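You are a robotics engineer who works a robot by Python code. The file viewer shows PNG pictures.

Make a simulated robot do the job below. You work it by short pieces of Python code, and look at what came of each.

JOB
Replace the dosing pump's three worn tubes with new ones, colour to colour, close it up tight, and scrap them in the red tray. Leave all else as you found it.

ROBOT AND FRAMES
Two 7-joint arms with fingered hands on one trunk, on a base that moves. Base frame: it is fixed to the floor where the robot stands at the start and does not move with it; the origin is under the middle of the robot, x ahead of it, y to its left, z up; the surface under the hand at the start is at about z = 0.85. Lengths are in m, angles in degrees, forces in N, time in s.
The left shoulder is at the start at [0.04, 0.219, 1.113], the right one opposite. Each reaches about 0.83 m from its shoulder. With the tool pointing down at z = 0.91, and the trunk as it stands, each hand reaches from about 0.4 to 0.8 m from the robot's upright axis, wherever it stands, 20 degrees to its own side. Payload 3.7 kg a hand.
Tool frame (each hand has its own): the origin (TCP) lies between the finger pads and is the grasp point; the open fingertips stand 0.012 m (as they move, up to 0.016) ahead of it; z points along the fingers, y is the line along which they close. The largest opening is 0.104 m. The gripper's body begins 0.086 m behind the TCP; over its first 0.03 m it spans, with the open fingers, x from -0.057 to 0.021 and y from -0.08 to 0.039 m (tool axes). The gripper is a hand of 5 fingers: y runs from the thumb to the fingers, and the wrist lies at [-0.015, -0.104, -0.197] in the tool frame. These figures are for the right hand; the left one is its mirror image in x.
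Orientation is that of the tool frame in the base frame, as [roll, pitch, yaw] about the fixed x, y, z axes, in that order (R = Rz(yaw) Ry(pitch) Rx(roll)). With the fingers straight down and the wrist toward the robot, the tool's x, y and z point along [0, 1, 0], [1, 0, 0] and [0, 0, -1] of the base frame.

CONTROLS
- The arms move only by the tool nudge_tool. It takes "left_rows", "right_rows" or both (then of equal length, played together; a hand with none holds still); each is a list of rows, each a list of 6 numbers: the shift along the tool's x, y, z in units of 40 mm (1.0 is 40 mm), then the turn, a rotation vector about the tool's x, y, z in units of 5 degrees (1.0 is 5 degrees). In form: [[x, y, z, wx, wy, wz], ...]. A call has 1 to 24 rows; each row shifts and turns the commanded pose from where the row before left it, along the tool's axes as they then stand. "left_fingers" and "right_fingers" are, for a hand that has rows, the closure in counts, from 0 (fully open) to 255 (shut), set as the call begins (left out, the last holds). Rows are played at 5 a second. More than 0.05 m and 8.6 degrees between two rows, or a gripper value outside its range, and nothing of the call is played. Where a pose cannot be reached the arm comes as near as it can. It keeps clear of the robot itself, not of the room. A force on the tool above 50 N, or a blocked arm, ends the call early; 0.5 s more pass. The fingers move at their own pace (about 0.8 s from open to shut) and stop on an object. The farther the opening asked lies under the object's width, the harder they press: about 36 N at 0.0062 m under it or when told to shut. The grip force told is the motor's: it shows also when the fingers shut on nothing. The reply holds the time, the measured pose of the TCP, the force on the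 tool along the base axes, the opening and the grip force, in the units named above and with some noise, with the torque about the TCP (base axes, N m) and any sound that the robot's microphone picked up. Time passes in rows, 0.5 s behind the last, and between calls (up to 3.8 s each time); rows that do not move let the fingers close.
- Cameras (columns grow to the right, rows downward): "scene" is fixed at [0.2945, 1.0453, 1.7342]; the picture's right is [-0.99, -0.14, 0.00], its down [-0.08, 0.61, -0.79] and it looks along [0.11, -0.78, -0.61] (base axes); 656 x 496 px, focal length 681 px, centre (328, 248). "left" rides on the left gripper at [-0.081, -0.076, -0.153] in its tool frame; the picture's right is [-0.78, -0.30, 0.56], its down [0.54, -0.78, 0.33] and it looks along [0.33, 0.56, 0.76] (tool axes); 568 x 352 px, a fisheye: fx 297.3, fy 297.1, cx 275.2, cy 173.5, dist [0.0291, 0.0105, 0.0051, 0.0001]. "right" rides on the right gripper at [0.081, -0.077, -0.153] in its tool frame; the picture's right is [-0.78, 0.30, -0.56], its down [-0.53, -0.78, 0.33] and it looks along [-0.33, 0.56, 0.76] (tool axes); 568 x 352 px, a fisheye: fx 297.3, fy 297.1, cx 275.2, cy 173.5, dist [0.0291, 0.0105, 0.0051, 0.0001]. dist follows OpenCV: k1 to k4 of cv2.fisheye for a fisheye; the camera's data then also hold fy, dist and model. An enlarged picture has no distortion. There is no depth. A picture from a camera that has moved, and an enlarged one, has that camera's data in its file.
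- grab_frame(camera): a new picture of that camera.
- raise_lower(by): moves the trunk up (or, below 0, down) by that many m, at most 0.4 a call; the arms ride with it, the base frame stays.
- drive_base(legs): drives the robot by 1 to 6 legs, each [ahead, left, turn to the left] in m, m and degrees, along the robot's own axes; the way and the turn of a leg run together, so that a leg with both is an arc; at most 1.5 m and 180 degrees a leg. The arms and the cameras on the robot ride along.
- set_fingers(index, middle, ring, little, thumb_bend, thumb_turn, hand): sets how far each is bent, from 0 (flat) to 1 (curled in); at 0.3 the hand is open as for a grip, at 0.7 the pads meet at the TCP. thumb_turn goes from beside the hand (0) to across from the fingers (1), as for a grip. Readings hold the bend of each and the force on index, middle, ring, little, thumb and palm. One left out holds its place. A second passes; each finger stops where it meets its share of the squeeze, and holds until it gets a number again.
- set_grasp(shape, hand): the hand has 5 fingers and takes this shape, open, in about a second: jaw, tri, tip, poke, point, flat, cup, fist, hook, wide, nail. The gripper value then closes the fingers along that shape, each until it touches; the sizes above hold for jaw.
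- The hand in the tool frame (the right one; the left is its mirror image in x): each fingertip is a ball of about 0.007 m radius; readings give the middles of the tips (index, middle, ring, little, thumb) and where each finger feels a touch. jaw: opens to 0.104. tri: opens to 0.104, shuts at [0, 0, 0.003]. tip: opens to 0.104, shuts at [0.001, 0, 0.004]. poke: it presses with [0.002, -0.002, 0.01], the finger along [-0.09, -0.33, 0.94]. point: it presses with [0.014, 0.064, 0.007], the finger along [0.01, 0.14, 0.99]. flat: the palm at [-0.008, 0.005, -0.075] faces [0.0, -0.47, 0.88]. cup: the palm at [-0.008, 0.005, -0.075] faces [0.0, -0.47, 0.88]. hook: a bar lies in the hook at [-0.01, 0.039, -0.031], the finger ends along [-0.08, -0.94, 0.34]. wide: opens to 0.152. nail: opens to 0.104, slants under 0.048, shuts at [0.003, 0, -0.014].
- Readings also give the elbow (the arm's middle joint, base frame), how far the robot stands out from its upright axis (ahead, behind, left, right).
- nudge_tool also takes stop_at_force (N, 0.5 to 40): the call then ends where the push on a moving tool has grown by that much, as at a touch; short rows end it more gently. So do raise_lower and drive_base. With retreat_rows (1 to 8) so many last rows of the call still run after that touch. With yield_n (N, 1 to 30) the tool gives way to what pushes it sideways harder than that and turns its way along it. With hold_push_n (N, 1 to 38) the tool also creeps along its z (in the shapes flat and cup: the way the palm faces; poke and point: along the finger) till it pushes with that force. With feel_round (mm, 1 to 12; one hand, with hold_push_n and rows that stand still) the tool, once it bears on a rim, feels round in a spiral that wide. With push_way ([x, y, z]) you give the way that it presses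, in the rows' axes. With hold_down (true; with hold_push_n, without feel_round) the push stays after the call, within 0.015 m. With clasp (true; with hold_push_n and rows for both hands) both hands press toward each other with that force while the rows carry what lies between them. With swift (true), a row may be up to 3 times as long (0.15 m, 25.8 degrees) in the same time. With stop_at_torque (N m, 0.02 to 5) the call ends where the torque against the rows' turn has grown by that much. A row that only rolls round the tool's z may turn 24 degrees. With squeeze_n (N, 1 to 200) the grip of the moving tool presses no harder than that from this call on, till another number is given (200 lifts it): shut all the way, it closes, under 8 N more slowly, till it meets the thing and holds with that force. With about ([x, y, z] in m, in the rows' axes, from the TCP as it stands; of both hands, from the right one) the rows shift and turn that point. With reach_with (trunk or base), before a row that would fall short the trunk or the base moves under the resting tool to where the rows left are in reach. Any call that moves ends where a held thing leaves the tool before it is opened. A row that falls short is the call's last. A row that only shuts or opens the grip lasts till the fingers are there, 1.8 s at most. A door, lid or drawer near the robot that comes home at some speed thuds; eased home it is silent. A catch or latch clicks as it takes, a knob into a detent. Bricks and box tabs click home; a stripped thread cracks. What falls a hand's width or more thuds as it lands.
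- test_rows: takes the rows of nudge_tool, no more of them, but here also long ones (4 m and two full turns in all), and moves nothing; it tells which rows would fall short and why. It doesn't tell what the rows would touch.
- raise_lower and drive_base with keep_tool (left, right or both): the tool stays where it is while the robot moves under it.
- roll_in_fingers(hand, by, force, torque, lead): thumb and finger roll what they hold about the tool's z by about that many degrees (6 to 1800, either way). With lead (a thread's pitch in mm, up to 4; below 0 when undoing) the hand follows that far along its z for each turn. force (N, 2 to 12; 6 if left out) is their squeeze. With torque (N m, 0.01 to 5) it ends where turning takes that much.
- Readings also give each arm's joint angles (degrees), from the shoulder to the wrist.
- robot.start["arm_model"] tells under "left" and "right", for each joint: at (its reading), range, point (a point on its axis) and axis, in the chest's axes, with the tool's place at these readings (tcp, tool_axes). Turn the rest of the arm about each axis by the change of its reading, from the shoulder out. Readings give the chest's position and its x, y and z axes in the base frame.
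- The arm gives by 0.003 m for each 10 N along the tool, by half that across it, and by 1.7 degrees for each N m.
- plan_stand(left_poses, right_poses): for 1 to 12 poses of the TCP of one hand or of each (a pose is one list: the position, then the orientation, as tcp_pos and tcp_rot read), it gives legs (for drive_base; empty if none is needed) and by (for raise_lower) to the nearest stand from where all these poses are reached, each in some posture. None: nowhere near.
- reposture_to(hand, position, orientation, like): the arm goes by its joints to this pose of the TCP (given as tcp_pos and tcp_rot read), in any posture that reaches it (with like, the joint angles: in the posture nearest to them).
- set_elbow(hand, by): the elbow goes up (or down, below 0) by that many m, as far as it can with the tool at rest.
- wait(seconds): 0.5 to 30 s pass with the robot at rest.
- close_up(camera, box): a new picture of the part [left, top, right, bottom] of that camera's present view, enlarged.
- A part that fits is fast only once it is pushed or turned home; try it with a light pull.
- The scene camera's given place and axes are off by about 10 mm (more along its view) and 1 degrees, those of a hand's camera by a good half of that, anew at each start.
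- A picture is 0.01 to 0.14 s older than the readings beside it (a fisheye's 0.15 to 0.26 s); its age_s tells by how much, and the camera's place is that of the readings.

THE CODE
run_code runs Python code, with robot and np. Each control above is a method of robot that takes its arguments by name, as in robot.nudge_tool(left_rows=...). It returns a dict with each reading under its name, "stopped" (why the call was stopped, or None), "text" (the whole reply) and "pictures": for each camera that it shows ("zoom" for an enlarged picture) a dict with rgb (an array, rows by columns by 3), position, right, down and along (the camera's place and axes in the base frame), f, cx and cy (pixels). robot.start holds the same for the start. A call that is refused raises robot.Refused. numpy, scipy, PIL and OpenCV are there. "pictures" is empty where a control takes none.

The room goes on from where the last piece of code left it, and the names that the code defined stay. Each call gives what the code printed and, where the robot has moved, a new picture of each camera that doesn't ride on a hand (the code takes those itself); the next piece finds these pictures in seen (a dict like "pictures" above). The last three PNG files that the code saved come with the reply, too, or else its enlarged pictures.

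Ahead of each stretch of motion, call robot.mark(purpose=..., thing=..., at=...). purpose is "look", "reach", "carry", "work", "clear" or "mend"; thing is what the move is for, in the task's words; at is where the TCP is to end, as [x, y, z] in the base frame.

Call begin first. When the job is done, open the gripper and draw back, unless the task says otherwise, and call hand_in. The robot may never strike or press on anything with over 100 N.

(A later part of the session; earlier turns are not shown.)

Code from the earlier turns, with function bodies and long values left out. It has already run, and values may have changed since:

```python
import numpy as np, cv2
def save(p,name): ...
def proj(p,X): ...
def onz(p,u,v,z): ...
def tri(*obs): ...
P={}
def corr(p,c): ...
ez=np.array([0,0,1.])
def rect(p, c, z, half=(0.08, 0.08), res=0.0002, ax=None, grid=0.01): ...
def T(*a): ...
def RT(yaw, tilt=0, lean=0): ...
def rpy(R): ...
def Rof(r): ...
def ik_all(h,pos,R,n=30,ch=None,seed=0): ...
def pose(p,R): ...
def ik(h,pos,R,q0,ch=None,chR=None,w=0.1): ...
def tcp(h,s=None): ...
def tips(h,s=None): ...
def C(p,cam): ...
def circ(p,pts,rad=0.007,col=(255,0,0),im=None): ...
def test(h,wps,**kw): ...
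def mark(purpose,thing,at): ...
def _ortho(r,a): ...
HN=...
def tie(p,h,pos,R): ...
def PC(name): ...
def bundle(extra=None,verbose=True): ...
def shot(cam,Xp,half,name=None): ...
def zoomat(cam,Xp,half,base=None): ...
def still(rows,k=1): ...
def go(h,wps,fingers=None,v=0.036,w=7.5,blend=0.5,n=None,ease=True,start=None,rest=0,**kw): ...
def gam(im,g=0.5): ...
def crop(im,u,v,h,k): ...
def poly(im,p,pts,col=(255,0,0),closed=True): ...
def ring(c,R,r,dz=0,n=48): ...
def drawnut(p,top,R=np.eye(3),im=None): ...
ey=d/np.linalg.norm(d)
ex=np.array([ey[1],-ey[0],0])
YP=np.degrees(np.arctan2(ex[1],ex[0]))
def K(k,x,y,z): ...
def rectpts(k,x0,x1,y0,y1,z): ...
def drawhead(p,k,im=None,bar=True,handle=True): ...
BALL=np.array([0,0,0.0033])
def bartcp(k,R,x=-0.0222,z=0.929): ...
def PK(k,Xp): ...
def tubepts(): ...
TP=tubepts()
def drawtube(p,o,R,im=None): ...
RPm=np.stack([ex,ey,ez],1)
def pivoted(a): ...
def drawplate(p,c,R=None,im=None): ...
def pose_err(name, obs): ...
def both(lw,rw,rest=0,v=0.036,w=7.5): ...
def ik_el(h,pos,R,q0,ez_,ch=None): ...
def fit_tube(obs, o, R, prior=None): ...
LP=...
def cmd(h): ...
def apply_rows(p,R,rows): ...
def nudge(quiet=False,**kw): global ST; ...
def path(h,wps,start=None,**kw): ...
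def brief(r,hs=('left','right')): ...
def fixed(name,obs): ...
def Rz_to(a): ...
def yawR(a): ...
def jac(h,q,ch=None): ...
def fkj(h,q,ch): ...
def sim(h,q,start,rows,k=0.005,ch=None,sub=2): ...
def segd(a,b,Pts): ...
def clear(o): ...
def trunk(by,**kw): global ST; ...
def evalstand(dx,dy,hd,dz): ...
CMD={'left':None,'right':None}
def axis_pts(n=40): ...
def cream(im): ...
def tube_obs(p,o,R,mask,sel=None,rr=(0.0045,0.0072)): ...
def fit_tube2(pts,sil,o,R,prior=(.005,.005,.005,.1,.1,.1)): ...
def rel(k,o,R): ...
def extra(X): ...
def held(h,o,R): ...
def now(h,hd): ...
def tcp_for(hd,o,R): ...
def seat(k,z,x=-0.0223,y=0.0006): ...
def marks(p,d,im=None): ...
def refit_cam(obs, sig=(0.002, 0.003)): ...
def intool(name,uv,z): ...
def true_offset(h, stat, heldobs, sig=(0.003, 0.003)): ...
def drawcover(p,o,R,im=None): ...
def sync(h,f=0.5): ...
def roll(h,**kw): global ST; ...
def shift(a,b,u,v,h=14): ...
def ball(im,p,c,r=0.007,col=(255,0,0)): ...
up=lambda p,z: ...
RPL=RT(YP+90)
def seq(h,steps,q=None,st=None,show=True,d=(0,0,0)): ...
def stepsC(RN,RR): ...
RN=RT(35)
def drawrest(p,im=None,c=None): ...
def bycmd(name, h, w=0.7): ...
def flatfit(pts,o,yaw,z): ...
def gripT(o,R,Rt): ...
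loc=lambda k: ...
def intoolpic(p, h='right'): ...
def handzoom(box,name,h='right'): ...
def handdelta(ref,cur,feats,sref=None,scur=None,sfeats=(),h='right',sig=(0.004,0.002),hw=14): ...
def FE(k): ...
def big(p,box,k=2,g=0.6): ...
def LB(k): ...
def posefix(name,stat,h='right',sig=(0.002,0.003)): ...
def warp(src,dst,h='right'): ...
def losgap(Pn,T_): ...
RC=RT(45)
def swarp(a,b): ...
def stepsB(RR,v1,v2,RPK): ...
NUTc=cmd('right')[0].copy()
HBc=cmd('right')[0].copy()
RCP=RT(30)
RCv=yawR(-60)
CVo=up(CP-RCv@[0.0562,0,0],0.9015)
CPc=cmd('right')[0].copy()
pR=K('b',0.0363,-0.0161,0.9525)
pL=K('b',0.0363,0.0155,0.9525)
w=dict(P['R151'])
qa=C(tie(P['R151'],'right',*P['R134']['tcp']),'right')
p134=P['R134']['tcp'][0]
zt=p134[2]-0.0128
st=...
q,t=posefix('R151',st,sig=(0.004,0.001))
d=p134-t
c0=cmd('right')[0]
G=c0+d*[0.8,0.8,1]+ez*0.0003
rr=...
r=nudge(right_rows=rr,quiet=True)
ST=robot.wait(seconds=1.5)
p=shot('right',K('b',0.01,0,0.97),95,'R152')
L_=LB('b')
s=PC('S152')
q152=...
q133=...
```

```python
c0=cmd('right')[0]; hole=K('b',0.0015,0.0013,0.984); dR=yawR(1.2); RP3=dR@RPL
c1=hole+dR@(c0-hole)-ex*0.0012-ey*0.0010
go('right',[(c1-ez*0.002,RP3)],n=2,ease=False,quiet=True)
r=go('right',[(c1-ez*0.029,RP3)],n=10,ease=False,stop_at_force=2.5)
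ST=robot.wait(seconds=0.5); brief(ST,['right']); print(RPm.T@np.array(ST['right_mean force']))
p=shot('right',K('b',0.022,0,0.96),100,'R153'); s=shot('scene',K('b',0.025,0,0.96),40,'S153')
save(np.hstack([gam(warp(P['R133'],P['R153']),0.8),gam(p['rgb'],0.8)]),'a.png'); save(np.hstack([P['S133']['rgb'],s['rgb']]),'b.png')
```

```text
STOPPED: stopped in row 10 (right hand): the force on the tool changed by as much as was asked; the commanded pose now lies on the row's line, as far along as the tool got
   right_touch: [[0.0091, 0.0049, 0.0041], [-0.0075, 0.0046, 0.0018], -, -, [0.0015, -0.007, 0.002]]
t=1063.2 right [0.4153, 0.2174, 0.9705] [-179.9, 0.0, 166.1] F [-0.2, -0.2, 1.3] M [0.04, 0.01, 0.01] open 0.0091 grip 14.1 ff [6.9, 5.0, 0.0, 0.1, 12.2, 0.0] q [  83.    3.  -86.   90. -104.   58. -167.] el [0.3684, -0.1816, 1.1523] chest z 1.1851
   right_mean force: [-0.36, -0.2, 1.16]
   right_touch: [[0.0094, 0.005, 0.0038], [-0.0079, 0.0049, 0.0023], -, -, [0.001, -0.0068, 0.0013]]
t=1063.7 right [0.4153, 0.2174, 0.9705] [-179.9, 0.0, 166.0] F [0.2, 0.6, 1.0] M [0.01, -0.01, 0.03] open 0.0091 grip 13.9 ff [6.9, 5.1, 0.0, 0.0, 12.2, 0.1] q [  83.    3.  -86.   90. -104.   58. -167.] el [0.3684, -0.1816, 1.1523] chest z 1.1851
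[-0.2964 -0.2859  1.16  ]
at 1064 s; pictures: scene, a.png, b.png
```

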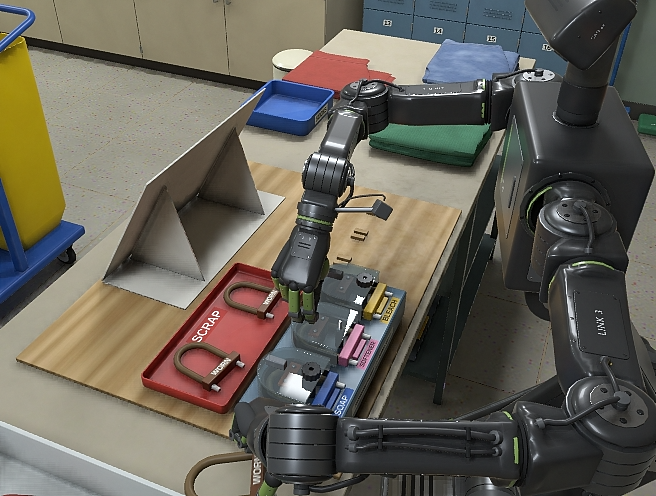

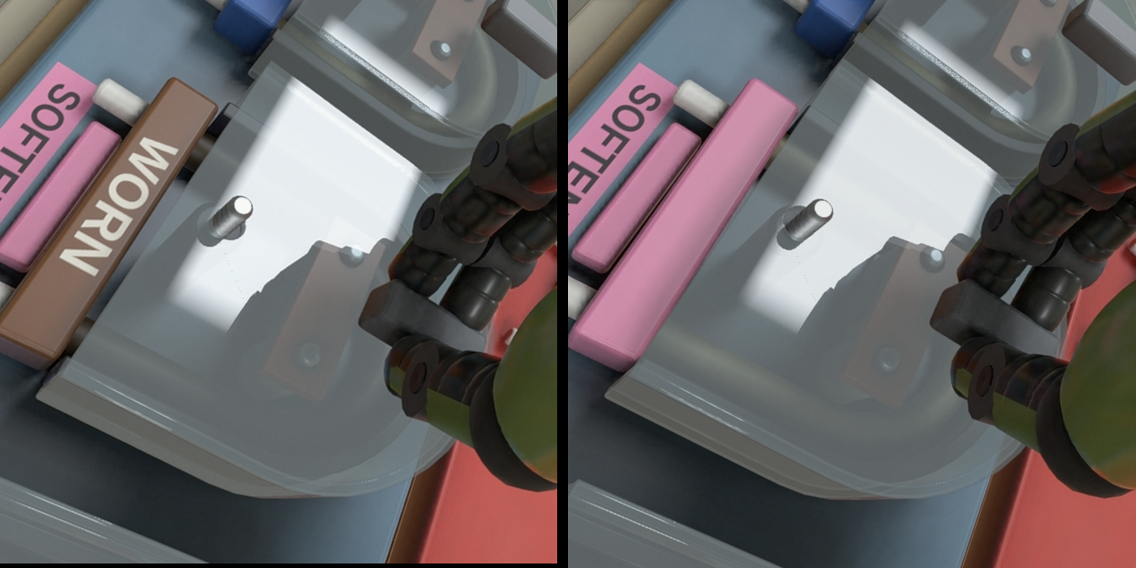

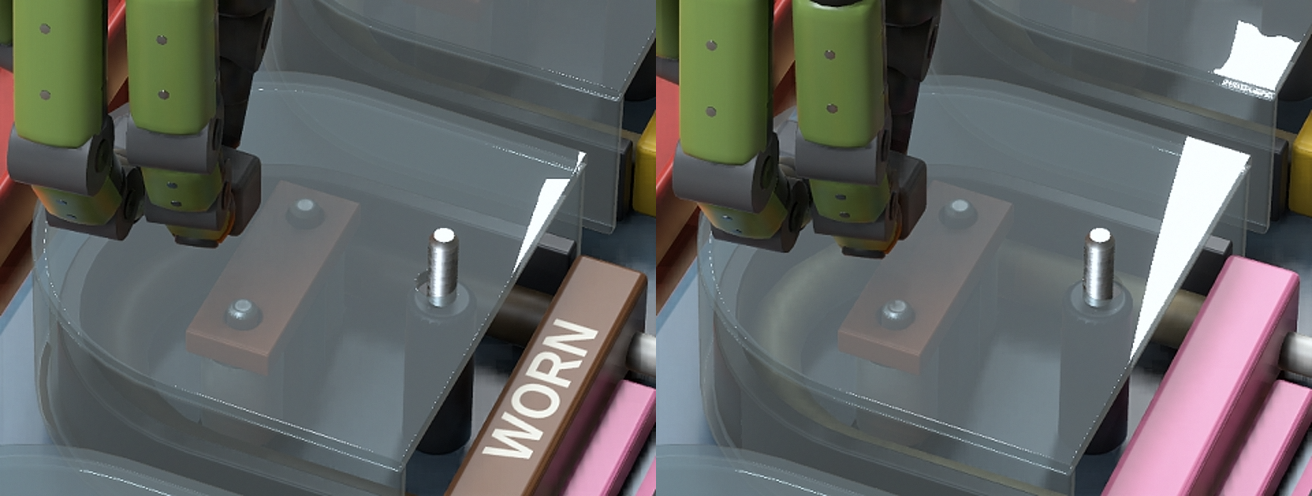

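```python
assert tcp('right')[0][2]<0.974
CMD['right']=(np.r_[0.6*c1[:2]+0.4*tcp('right')[0][:2],0.9695],RP3); c0=cmd('right')[0]
mark('clear','softener cover',up(c0,1.015))
r=nudge(right_rows=[[0]*6]*2+path('right',[(up(c0,1.015),RT(72))],n=4),right_fingers=150,quiet=True)
mark('reach','softener cover nut on the board',NUTc)
ST=robot.set_grasp(shape='tip',hand='right')
rr=path('right',[(np.array([0.455,0.08,1.015]),RT(55)),(up(NUTc,0.94),RN),(up(NUTc,0.879),RN)],blend=0.45)
rr[-1:]=[[a*0.65 for a in rr[-1]],[a*0.35 for a in rr[-1]]]
r=nudge(right_rows=still(rr,6),right_fingers=122)
tp=tips('right')
q=shot('right',up(NUTc,0.876),60,'R154'); save(circ(q,[tp[0],tp[4]],col=(0,255,255),im=drawnut(q,up(NUTc,0.8765))),'a.png')
s=shot('scene',up(NUTc,0.87),30,'S154'); save(circ(s,[tp[0],tp[4]],col=(0,255,255),im=drawnut(s,up(NUTc,0.8765))),'b.png')
```

```text
right_mean force: [-0.1, 0.13, -0.12]
t=1071.1 right [0.4734, -0.0461, 0.88] [179.7, 0.1, 124.9] F [-0.1, 0.5, -0.3] M [-0.04, 0.03, 0.02] open 0.0543 grip 0.2 ff [0.1, 0.1, 0.1, 0.0, 0.0, 0.1] q [  72.   44.  -89.  114. -132.   56. -135.] el [0.2805, -0.3857, 1.1091] chest z 1.1838
   meas-cmd mm [ 1.4 -1.1  1. ] deg [ 0.1 -0.3 -0.1]
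at 1071 s; pictures: scene, a.png, b.png
```

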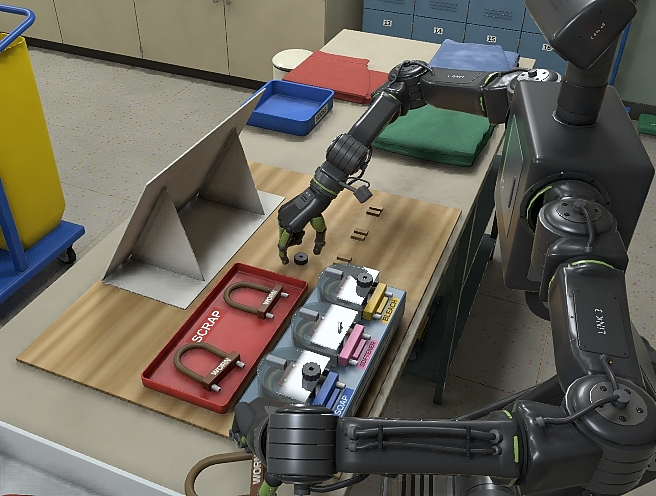

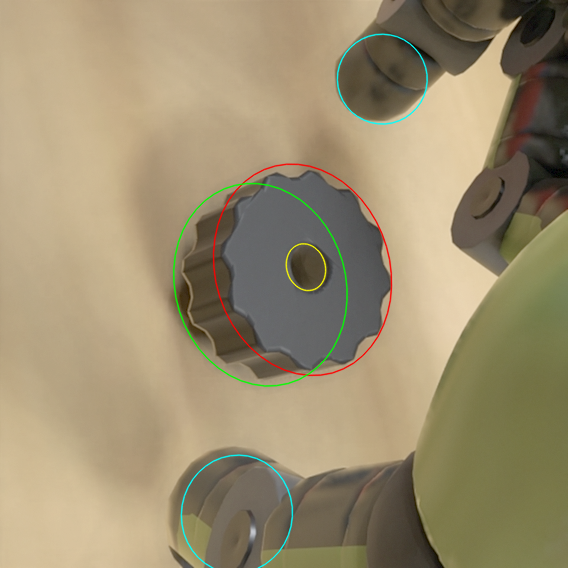

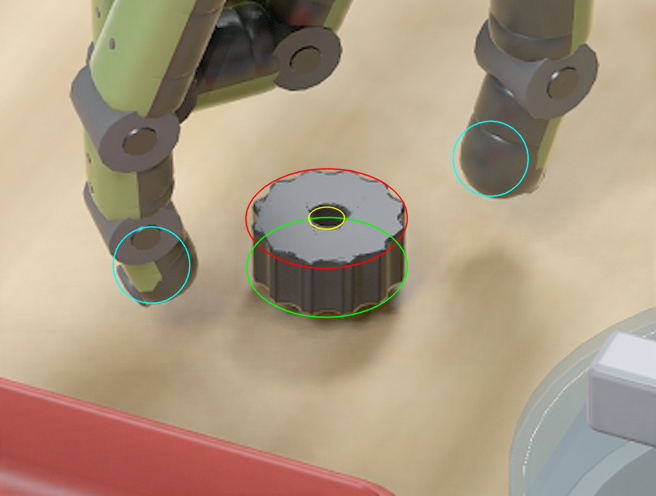

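```python
CMD['right']=(tcp('right')[0]+[-0.0004,0.0003,0],RN); G=up(NUTc,0.8745)
go('right',[(G,RN)],n=3,quiet=True)
r=nudge(right_rows=[[0]*6]*6,right_fingers=255,squeeze_n=7.5)
assert 0.018<r['right_opening']<0.03
NH=K('b',0.0002,0.0003,0.9925)
mark('carry','softener cover nut onto its stud',NH)
rr=path('right',[(up(G,0.95),RN),(np.array([0.435,0.09,1.02]),RT(40)),(up(NH,1.022),RC),(NH,RC)],blend=0.4)
rr[-1:]=[[a*0.65 for a in rr[-1]],[a*0.35 for a in rr[-1]]]
r=nudge(right_rows=still(rr,24-len(rr)))
print(PK('b',tcp('right')[0]),PK('b',cmd('right')[0]))
q=shot('right',K('b',0,0,0.985),65,'R155'); s=shot('scene',K('b',0,0,0.98),24,'S155')
save(big(P['R155'],(60,100,460,480),2),'a.png'); save(big(P['S155'],(120,40,540,440),2),'b.png')
```

```text
right_mean force: [-0.19, 0.08, -0.01]
   right_touch: [[-0.0004, 0.0108, 0.0033], -, -, -, [-0.0005, -0.0164, 0.003]]
t=1074.9 right [0.4704, -0.0427, 0.875] [179.7, 0.1, 124.9] F [0.0, -0.1, 0.6] M [0.02, -0.03, -0.01] open 0.0219 grip 7.6 ff [6.8, 0.1, 0.0, 0.0, 6.8, 0.1] q [  71.   44.  -90.  114. -134.   56. -134.] el [0.2814, -0.3889, 1.1117] chest z 1.1838
   meas-cmd mm [-1.6  2.3  0.5] deg [ 0.1 -0.3 -0.1]
   right_mean force: [0.04, -0.18, -0.15]
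   right_touch: [[-0.0002, 0.0111, 0.0045], -, -, -, [0.0008, -0.0172, 0.0029]]
t=1079.8 right [0.3601, 0.2326, 0.9918] [179.7, 0.0, 135.0] F [-0.1, 0.9, -0.6] M [0.0, -0.02, -0.01] open 0.0208 grip 7.5 ff [6.9, 0.0, 0.1, 0.1, 6.9, 0.1] q [  90.   -4.  -89.  104. -124.   74. -113.] el [0.3678, -0.1411, 1.1839] chest z 1.1849
   meas-cmd mm [-2.5  0.7 -0.7] deg [ 0.2 -0.2 -0. ]
[ -2.4   0.3 991.8] [  0.2   0.3 992.5]
at 1080 s; pictures: scene, a.png, b.png
```

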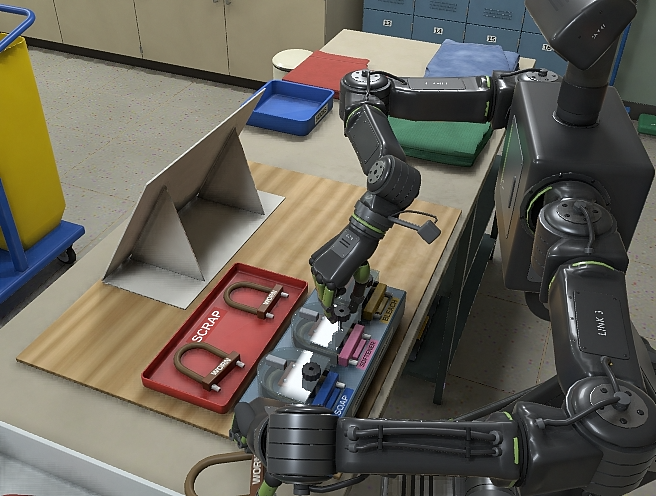

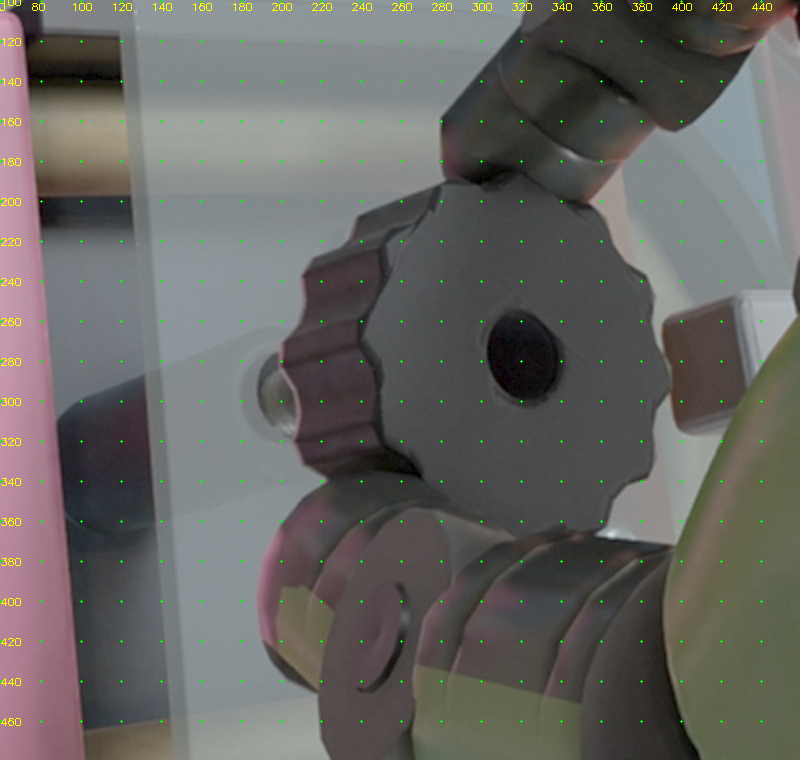

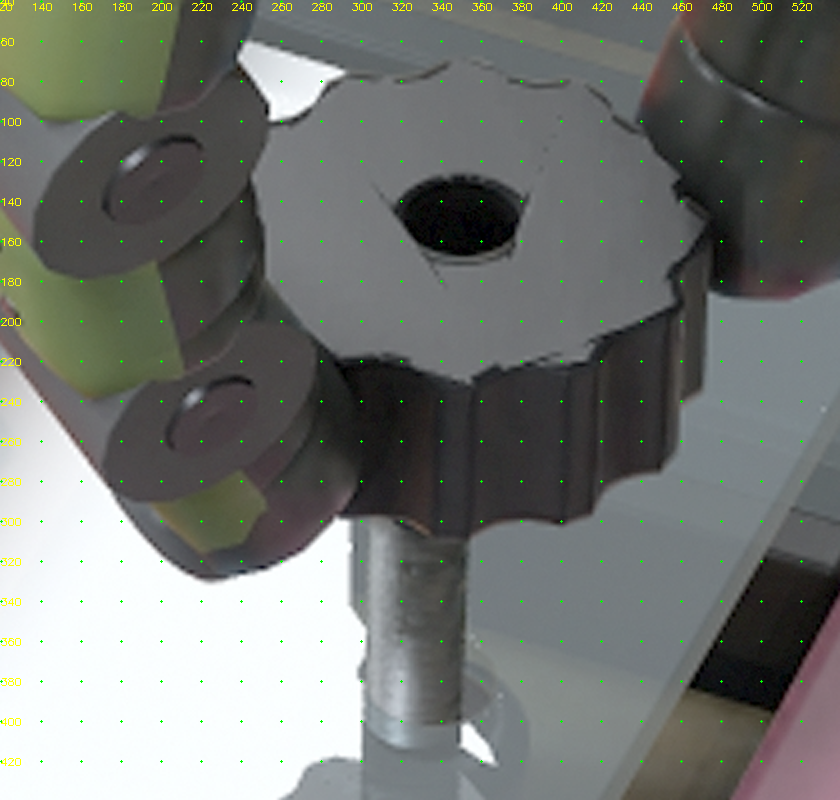

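```python
s=PC('S155')
q155,t155=posefix('R155',[('R155',K('b',0.0002,0.0,0.958),204,295)],sig=(0.0015,0.001))
h,e=tri((q155,321,278),(s,350,149)); print(PK('b',h),e)
for z in (0.993,0.994,0.995,0.996): print(z,PK('b',onz(q155,321,278,z)),PK('b',onz(s,350,149,z)))
print('stud axis',proj(s,[K('b',0.0002,0.0003,0.973),K('b',0.0002,0.0003,0.958)]))
```

```text
R155 true-read [ 2.1 -0.2  1.2] [-0. -0.  0.] res [ 0.2 -0. ] true TCP [  0.6 114.3 993. ]
[ -0.1  -3.3 993. ] [0.0004648232089360082, 0.00046482320893592667]
0.993 [  0.5  -3.4 993. ] [ -0.5  -3.  993. ]
0.994 [ -0.2  -3.5 994. ] [ -0.9  -2.  994. ]
0.995 [ -0.9  -3.7 995. ] [ -1.3  -1.  995. ]
0.996 [ -1.6  -3.8 996. ] [ -1.6   0.1 996. ]
stud axis [[329.8027 291.6001]
 [326.3832 384.5471]]
at 1080 s; pictures: none, as the robot has not moved
```

```python
c1=cmd('right')[0]+ex*0.0003+ey*0.0030
go('right',[(c1-ez*0.0005,RC)],n=2,ease=False,quiet=True)
r=go('right',[(c1-ez*0.018,RC)],n=9,ease=False,stop_at_force=2.0)
ST=robot.wait(seconds=0.5); brief(ST,['right']); print(RPm.T@np.array(ST['right_mean force']))
q=shot('right',K('b',0,0,0.975),60,'R156'); s=shot('scene',K('b',0,0,0.975),24,'S156')
save(drawnut(s,K('b',0,0.0003,0.9764)),'b.png'); save(gam(q['rgb'],0.6),'a.png')
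```

```text
STOPPED: stopped in row 9 (right hand): the force on the tool changed by as much as was asked; the commanded pose now lies on the row's line, as far along as the tool got
   right_touch: [[0.0, 0.011, 0.004], -, -, -, [0.0002, -0.0172, 0.0031]]
t=1082.8 right [0.3629, 0.2357, 0.9782] [179.7, 0.0, 135.0] F [-0.2, -0.9, -0.4] M [-0.05, 0.03, 0.01] open 0.0206 grip 7.7 ff [6.6, 0.1, 0.1, 0.1, 7.1, 0.0] q [  89.   -4.  -91.  103. -125.   73. -112.] el [0.3664, -0.1396, 1.1806] chest z 1.1849
   right_mean force: [-0.03, -1.06, -0.4]
   right_touch: [[-0.0002, 0.0113, 0.0043], -, -, -, [-0.0002, -0.0162, 0.0028]]
t=1083.3 right [0.3626, 0.2359, 0.978] [179.7, 0.0, 135.0] F [1.3, -1.5, 0.3] M [-0.01, 0.0, 0.01] open 0.0206 grip 3.0 ff [6.5, 0.1, 0.0, 0.0, 6.7, 0.0] q [  89.   -4.  -91.  103. -125.   73. -112.] el [0.3646, -0.1374, 1.1818] chest z 1.1849
[ 0.2437 -1.032  -0.4   ]
at 1083 s; pictures: scene, b.png, a.png
```

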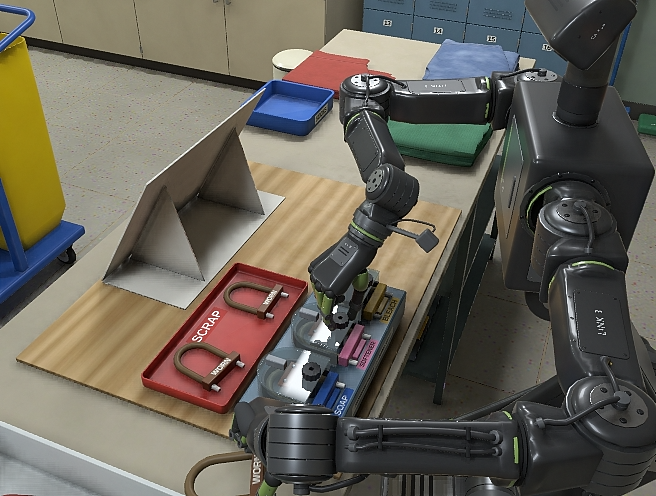

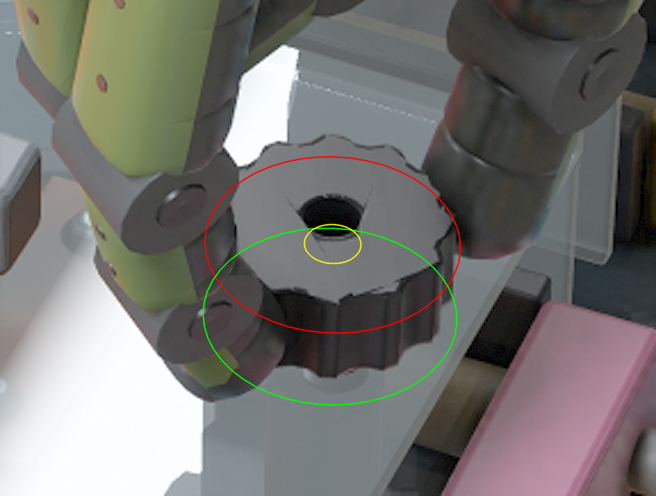

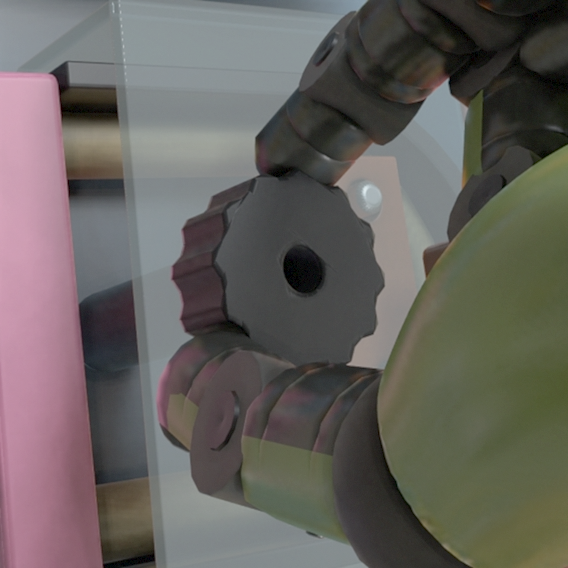

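```python
mark('work','softener cover nut: screw tight',K('b',0,0,0.973))
r=nudge(right_rows=[[-0.012,-0.04,0,0,0,0]]+[[0]*6],quiet=True); brief(r,['right'])
r=roll('right',by=1800,lead=1.0,force=8)
q=shot('right',K('b',0,0,0.975),60,'R157'); s=shot('scene',K('b',0,0,0.972),28,'S157')
save(np.hstack([drawnut(PC('S125'),K('b',0,0,0.9764)),drawnut(s,K('b',0,0,0.9764))]),'b.png'); save(gam(q['rgb'],0.6),'a.png')
```

```text
right_touch: [[-0.0001, 0.0125, 0.0035], -, -, -, [0.0002, -0.0161, 0.0027]]
t=1084.1 right [0.3608, 0.2353, 0.9772] [179.8, -0.1, 135.1] F [1.5, 0.6, -0.4] M [0.02, 0.01, 0.02] open 0.0228 grip 3.3 ff [3.9, 0.0, 0.0, 0.1, 2.9, 0.0] q [  89.   -4.  -91.  103. -125.   73. -112.] el [0.3674, -0.1398, 1.1815] chest z 1.1849
   right_mean force: [-0.21, 0.63, -0.13]
>> fingers rolled: 1236.0
>> strokes: 33
t=1174.3 right [0.365, 0.2439, 0.9761] [-179.7, -0.8, 105.2] F [-0.6, -1.4, -1.2] M [-0.03, -0.03, -0.02] open 0.0336 grip 0.0 ff [0.0, 0.0, 0.0, 0.0, 0.1, 0.0] q [  92.  -14.  -94.   96. -125.   89.  -82.] el [0.3514, -0.0838, 1.1966] chest z 1.185
at 1174 s; pictures: scene, b.png, a.png
```

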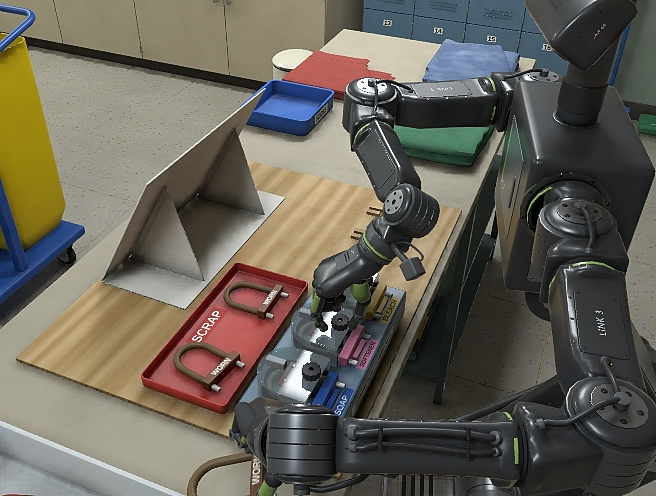

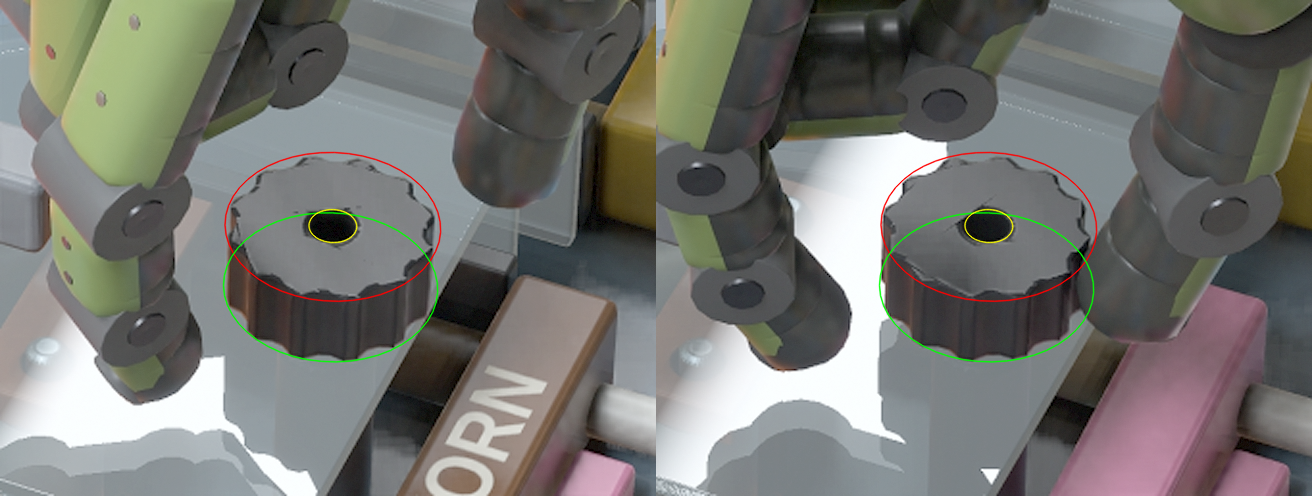

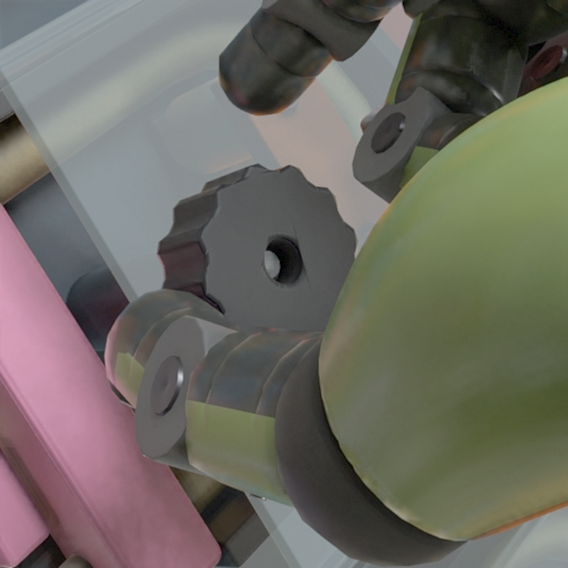

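```python
tp=tips('right')
x=true_offset('right',[('R157',K('b',0,0.0002,0.9764),284,260)],[(PC('S157'),tp[4],1134-656,288),(PC('S157'),tp[0],799-656,321)],sig=(0.002,0.001))
pt=tcp('right')[0]+x[:3]*0.8; print(PK('b',pt))
CMD['right']=(pt,tcp('right')[1]); NB=K('b',0.0001,0.0002,0.9738)
mark('reach','softener cover nut',NB)
r=go('right',[(NB,RT(25)),(NB,RT(42))],n=5,blend=0.3,rest=3,fingers=140)
tp=tips('right')
p=shot('right',K('b',0,0,0.972),55,'R158'); save(circ(p,[tp[0],tp[4]],col=(0,255,255),im=drawnut(p,K('b',0,0,0.9764))),'a.png')
s=shot('scene',K('b',0,0,0.972),28,'S158'); save(circ(s,[tp[0],tp[4]],col=(0,255,255),im=drawnut(s,K('b',0,0,0.9764))),'b.png')
print(PK('b',tcp('right')[0]))
```

```text
true-read (pump axes, mm) [-1.1 -0.7  0.2] deg [ 0. -0. -0.] rms 0.32
[ -1.4  12.  976.3]
   right_mean force: [-0.3, -0.14, -0.05]
t=1176.0 right [0.3618, 0.2313, 0.973] [179.6, 0.1, 131.9] F [-0.2, -0.3, 0.0] M [0.0, 0.02, -0.01] open 0.0469 grip 0.1 ff [0.1, 0.0, 0.1, 0.0, 0.0, 0.1] q [  89.   -5.  -92.  104. -126.   74. -108.] el [0.3641, -0.1376, 1.1811] chest z 1.1844
   meas-cmd mm [-0.6 -0.5 -0.8] deg [ 0.2 -0.4 -0.1]
[ -0.4  -0.5 973. ]
at 1176 s; pictures: scene, a.png, b.png
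```

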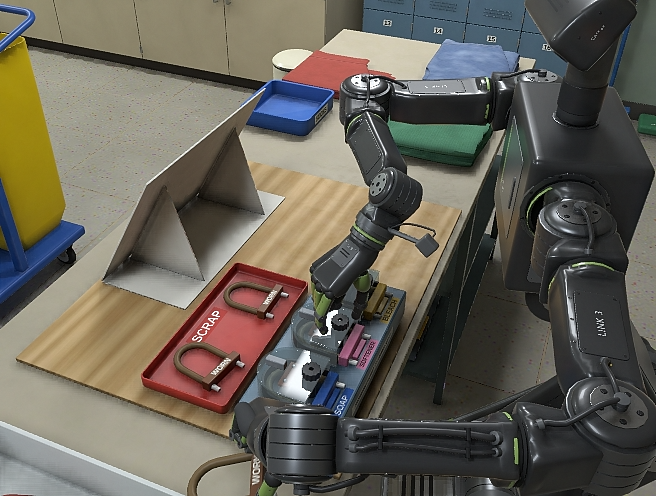

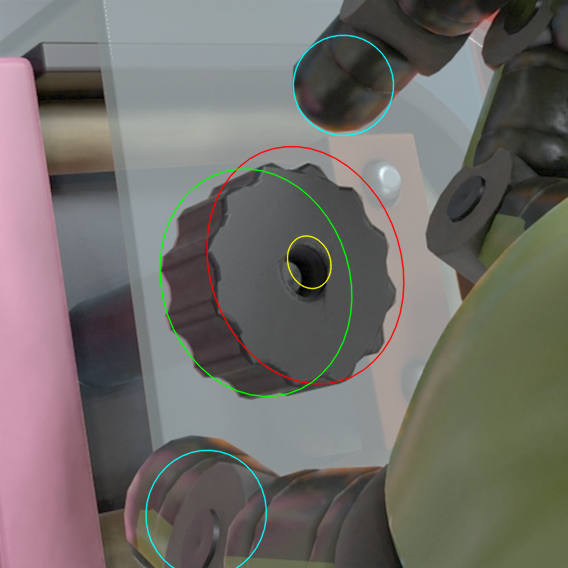

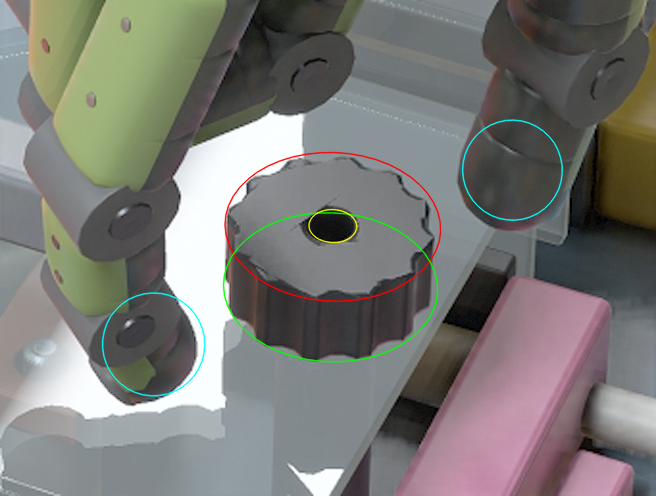

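```python
mark('work','softener cover nut: screw tight',NB)
r=nudge(right_rows=[[0]*6]*8,right_fingers=255,squeeze_n=24)
s0=shot('scene',K('b',0,0,0.972),28,'S159a'); p0_=shot('right',K('b',0,0,0.972),55,'R159a')
r=nudge(right_rows=[[0,0,0,0,0,0.5]]*14,stop_at_torque=0.2)
s1=shot('scene',K('b',0,0,0.972),28,'S159b'); p1_=shot('right',K('b',0,0,0.972),55,'R159b')
save(np.hstack([gam(s0['rgb'],0.6),gam(s1['rgb'],0.6)]),'a.png'); save(np.hstack([gam(p0_['rgb'],0.6),gam(p1_['rgb'],0.6)]),'b.png')
```

```text
right_mean force: [0.45, -0.52, -0.04]
   right_touch: [[0.0002, 0.0136, 0.0021], -, -, -, [-0.0002, -0.0145, 0.0021]]
t=1179.4 right [0.3615, 0.2315, 0.9729] [179.7, 0.1, 131.8] F [0.1, -1.1, -0.1] M [-0.01, 0.01, 0.01] open 0.022 grip 24.1 ff [22.1, 0.1, 0.0, 0.0, 22.4, 0.0] q [  89.   -5.  -92.  104. -126.   75. -108.] el [0.3689, -0.1357, 1.1814] chest z 1.1844
   meas-cmd mm [-0.9 -0.3 -0.9] deg [ 0.1 -0.3 -0.2]
STOPPED: stopped in row 8 (right hand): the torque grew by the amount asked; the commanded pose is now the measured one
   right_touch: [[0.0017, 0.0143, 0.004], -, -, -, [-0.001, -0.0141, 0.0028]]
t=1182.5 right [0.3616, 0.2314, 0.973] [-180.0, 0.0, 114.5] F [0.8, -1.4, 0.4] M [0.03, -0.04, 0.27] open 0.0219 grip 24.2 ff [23.7, 0.0, 0.0, 0.0, 24.5, 0.0] q [  89.  -10.  -92.  101. -128.   86.  -91.] el [0.359, -0.1085, 1.1809] chest z 1.1854
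at 1182 s; pictures: scene, a.png, b.png
```

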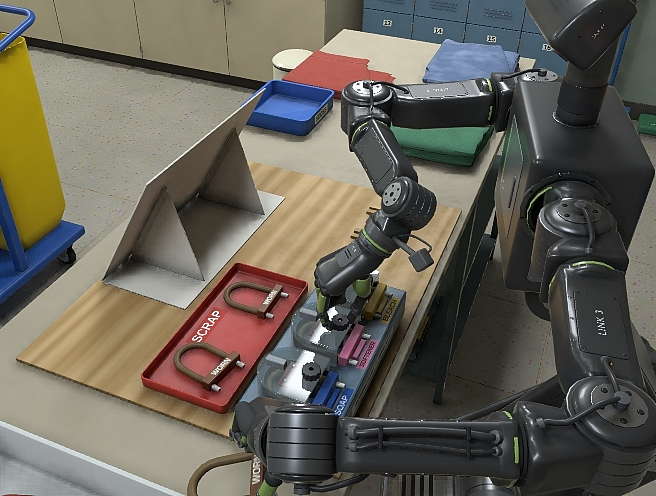

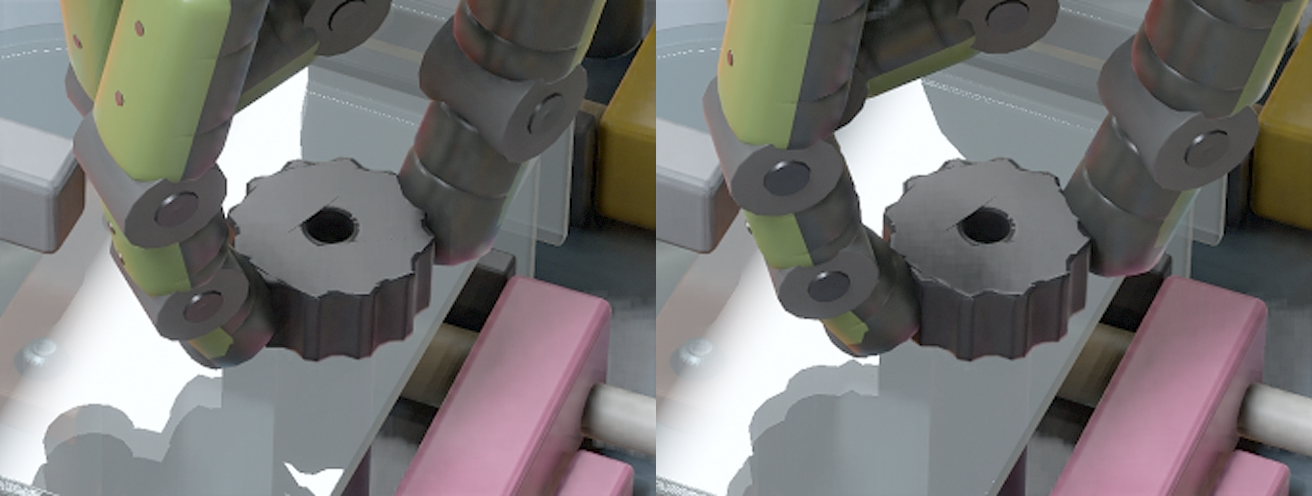

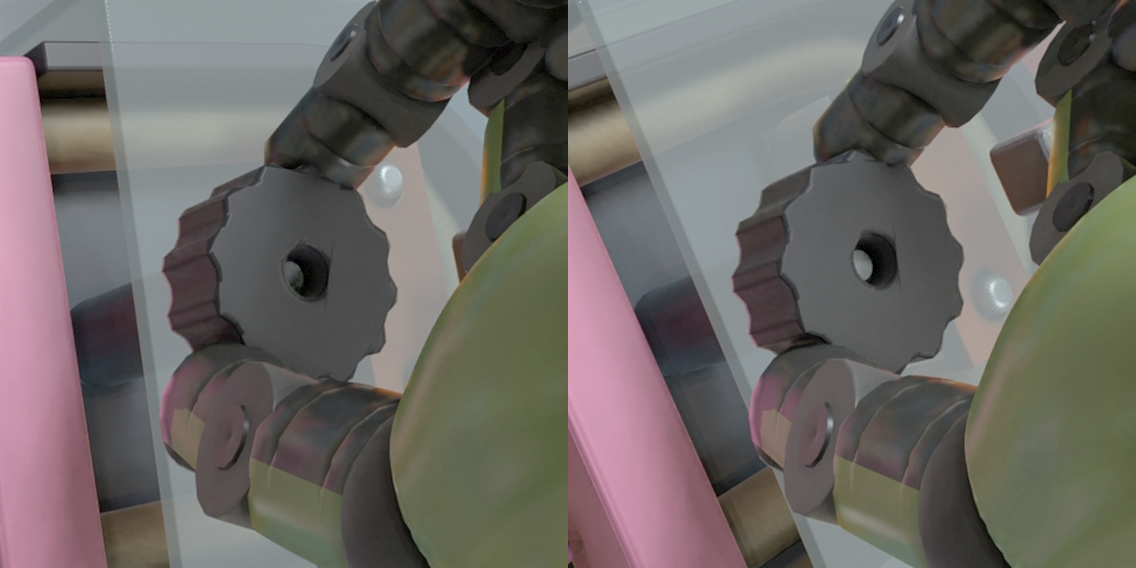

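```python
s=shot('scene',K('a',0.205,-0.115,0.87),95,'S160')
im=rect(s,K('a',0.205,-0.115,0),0.876,half=(0.09,0.17),res=0.00033); save(im,'a.png')
im=gam(s['rgb'],0.8); drawtube(s,K('a',0.176,-0.208,0.865)-ex*0.0013,RPm,im); drawtube(s,K('a',0.171,-0.024,0.865)-ex*0.0013,yawR(YP-10),im); save(im,'b.png')
```

```text
at 1182 s; pictures: a.png, b.png
```

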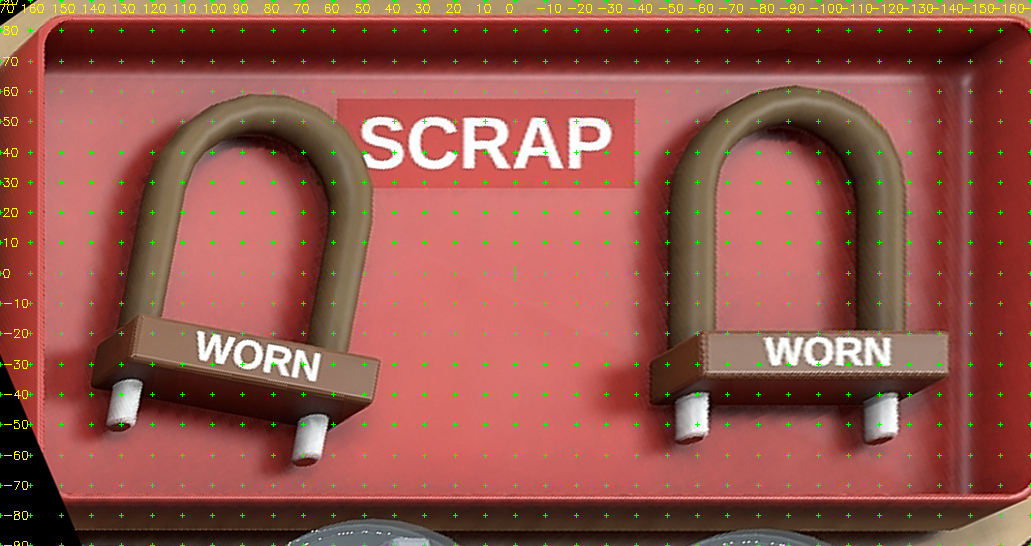

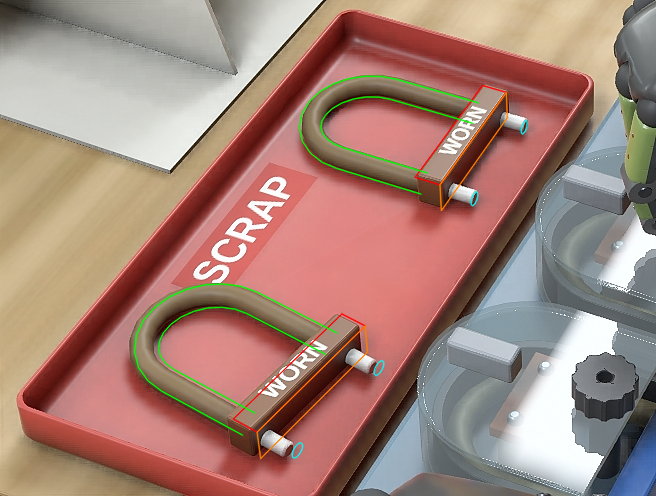

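```python
s=PC('S160')
Af=lambda p: RPm.T@(p-K('a',0,0,0))
oS,yS=flatfit([(s,LP['tL'],290,449),(s,LP['tR'],374,366),(s,LP['nl'],253,455),(s,LP['fl'],229,446),(s,LP['FL'],228,419),(s,LP['FR'],342,313),(s,LP['NR'],361,322)],K('a',0.171,-0.024,0.865),YP-10,0.865)
oC,yC=flatfit([(s,LP['tL'],473,198),(s,LP['tR'],523,125),(s,LP['nl'],441,208),(s,LP['FL'],417,176),(s,LP['FR'],486,86),(s,LP['NR'],506,91)],K('a',0.175,-0.208,0.865),YP,0.865)
print(Af(oS),yS-YP,Af(oC),yC-YP)
axd=TP['axis']; axd=np.vstack([np.linspace(axd[i],axd[i+1],6) for i in range(len(axd)-1)]); print(len(axd))
barbs=np.vstack([np.linspace([-0.0185,s_*0.0312,0.0065],[-0.007,s_*0.0312,0.0065],5) for s_ in (-1,1)])
def sd(pts,o,R):
    l=(pts-o)@R; b=np.abs(l-[0,0,0.00925])-[0.00725,0.0405,0.00925]; d1=np.linalg.norm(np.maximum(b,0),axis=1)+np.minimum(b.max(1),0)
    d2=np.linalg.norm(l[:,None]-axd[None],axis=2).min(1)-0.0058; d3=np.linalg.norm(l[:,None]-barbs[None],axis=2).min(1)-0.0038
    return np.minimum(np.minimum(d1,d2),d3)
def dist(pts): return np.minimum(sd(pts,oS,yawR(yS)),sd(pts,oC,yawR(yC)))
corn=np.array([[a,b,0.006] for a in (-.00725,.00725) for b in (-.0405,.0405)])
res=[]
for x_ in np.arange(0.154,0.181,0.002):
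  for y_ in np.arange(-0.128,-0.105,0.002):
    for yw in range(-14,12,2):
        R=yawR(YP+yw); o=K('a',x_,y_,0.865)
        A=(np.vstack([barbs,axd])@R.T+o-K('a',0,0,0))@RPm
        if A[:,0].min()-0.0038<0.1297+0.004 or A[:,0].max()+0.0058>0.2777-0.005: continue
        if min((dist(o+axd[::3]@R.T)-0.0058).min(),dist(o+corn@R.T).min(),(dist(o+barbs@R.T)-0.0038).min())<0.003: continue
        for h in np.arange(0,0.02,0.001):
            f=np.array([[-0.0007-0.342*t,s_*(y0+0.15*t),0.0122+h+0.94*t] for s_ in (-1,1) for y0 in (0.0465,0.0515) for t in (0,0.008,0.016)])
            if (dist(o+f@R.T)-0.0075).min()>0.0015: res.append((h,x_,y_,yw)); break
res.sort(); print(np.round(res[:14],3))
```

```text
[  0.5521   0.2748 -26.0658] rms px 1.8094701070957275
[  0.507    0.0954 -15.3681] rms px 1.1973190830828029
[ 0.1717 -0.0236  0.865 ] -11.159101067626876 [ 0.1743 -0.2087  0.865 ] -0.4614174046404571
84
[[  0.005   0.168  -0.118 -14.   ]
 [  0.005   0.17   -0.118 -14.   ]
 [  0.006   0.17   -0.116 -14.   ]
 [  0.007   0.156  -0.128   0.   ]
 [  0.007   0.158  -0.128  -2.   ]
 [  0.007   0.158  -0.124  -2.   ]
 [  0.007   0.158  -0.124   0.   ]
 [  0.007   0.16   -0.126  -6.   ]
 [  0.007   0.16   -0.124  -6.   ]
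 [  0.007   0.16   -0.124  -4.   ]
 [  0.007   0.16   -0.124  -2.   ]
 [  0.008   0.158  -0.126  -2.   ]
 [  0.008   0.16   -0.126  -4.   ]
 [  0.008   0.162  -0.124  -4.   ]]
at 1182 s; pictures: none, as the robot has not moved
```

```python
CMD['right']=tcp('right'); c0,R0_=cmd('right')
RTL=RT(YP-90-2,14); TB3=K('a',0.159,-0.124,0.865); TL=TB3+yawR(YP-2)@[-0.0007,0,0.0122]-RTL@BALL
RHOME=np.array([0.40,-0.20,1.08])
mark('carry','worn softener tube to the red tray',TL+ez*0.007)
rr=[[0]*6]*2+path('right',[(up(c0,1.025),R0_),(np.array([0.40,0.05,1.07]),RT(22)),(RHOME,RT(15))],blend=0.45)
lr=[[0]*6]*4+path('left',[(np.array([0.50,0.40,1.03]),RT(-92,18)),(up(TL,0.99)+ey*0.02,RTL),(up(TL,0.95),RTL),(TL+ez*0.028,RTL)],blend=0.45)
for h,w in (('right',rr),('left',lr)):
    o=sim(h,ST[h+'_joint angles'],cmd(h),w); print(h,len(w),np.round(o[-1][0]),max(x[2] for x in o),clear(o))
print(np.round(Af(TL+ez*0.007+RTL@HN['left'][0]),3))
n=max(len(rr),len(lr))+4; assert n<=24
r=nudge(left_rows=still(lr,n-len(lr)),right_rows=still(rr,n-len(rr)),right_fingers=110)
tp=tips('left')
p=shot('left',TB3+ez*0.02,130,'L161'); save(drawtube(p,TB3,yawR(YP-2)),'a.png')
s=shot('scene',K('b',0,0,0.972),28,'S161'); save(np.hstack([gam(P['S159b']['rgb'],0.6),gam(s['rgb'],0.6)]),'b.png')
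print([np.round(Af(tp[i]),4) for i in (0,4)])
```

```text
right 18 [  94.   74.  -72.  134. -100.   79. -134.] 1.3263476504979094e-10 0.15623218994379223
left 19 [ 76.  46. -85.  89. 113. -60. -79.] 1.2533404224605567e-10 0.09465349082018377
[ 0.045 -0.043  1.015]
   left_mean force: [0.01, -0.09, -0.36]
   left_touch: [[-0.0004, 0.0401, 0.0038], -, -, -, [-0.0003, -0.0429, 0.003]]
   right_mean force: [-0.05, 0.08, -0.32]
t=1188.8 left [0.514, 0.1819, 0.9086] [179.9, -14.1, -16.7] F [-0.5, -0.3, -0.8] M [0.02, 0.02, 0.02] open 0.077 grip 16.5 ff [15.0, 0.1, 0.1, 0.0, 14.9, 0.1] q [ 78.  46. -88.  88. 115. -59. -81.] el [0.2781, 0.4707, 1.1428] chest z 1.1871
t=1188.8 right [0.3972, -0.199, 1.079] [179.8, -0.2, 104.8] F [0.8, -0.1, -0.2] M [0.0, 0.0, 0.0] open 0.0605 grip 0.1 ff [0.1, 0.0, 0.1, 0.1, 0.0, 0.1] q [  94.   75.  -73.  136. -101.   78. -132.] el [0.1555, -0.4843, 1.1976] chest z 1.1871
   meas-cmd mm [1.4 0.3 0.2] deg [-0.1 -0.1  0.2]
   meas-cmd mm [-2.8  1.  -1. ] deg [ 0.2 -0.1 -0.2]
[array([ 0.1581, -0.1666,  0.9053]), array([ 0.1609, -0.0769,  0.9061])]
at 1189 s; pictures: scene, a.png, b.png
```

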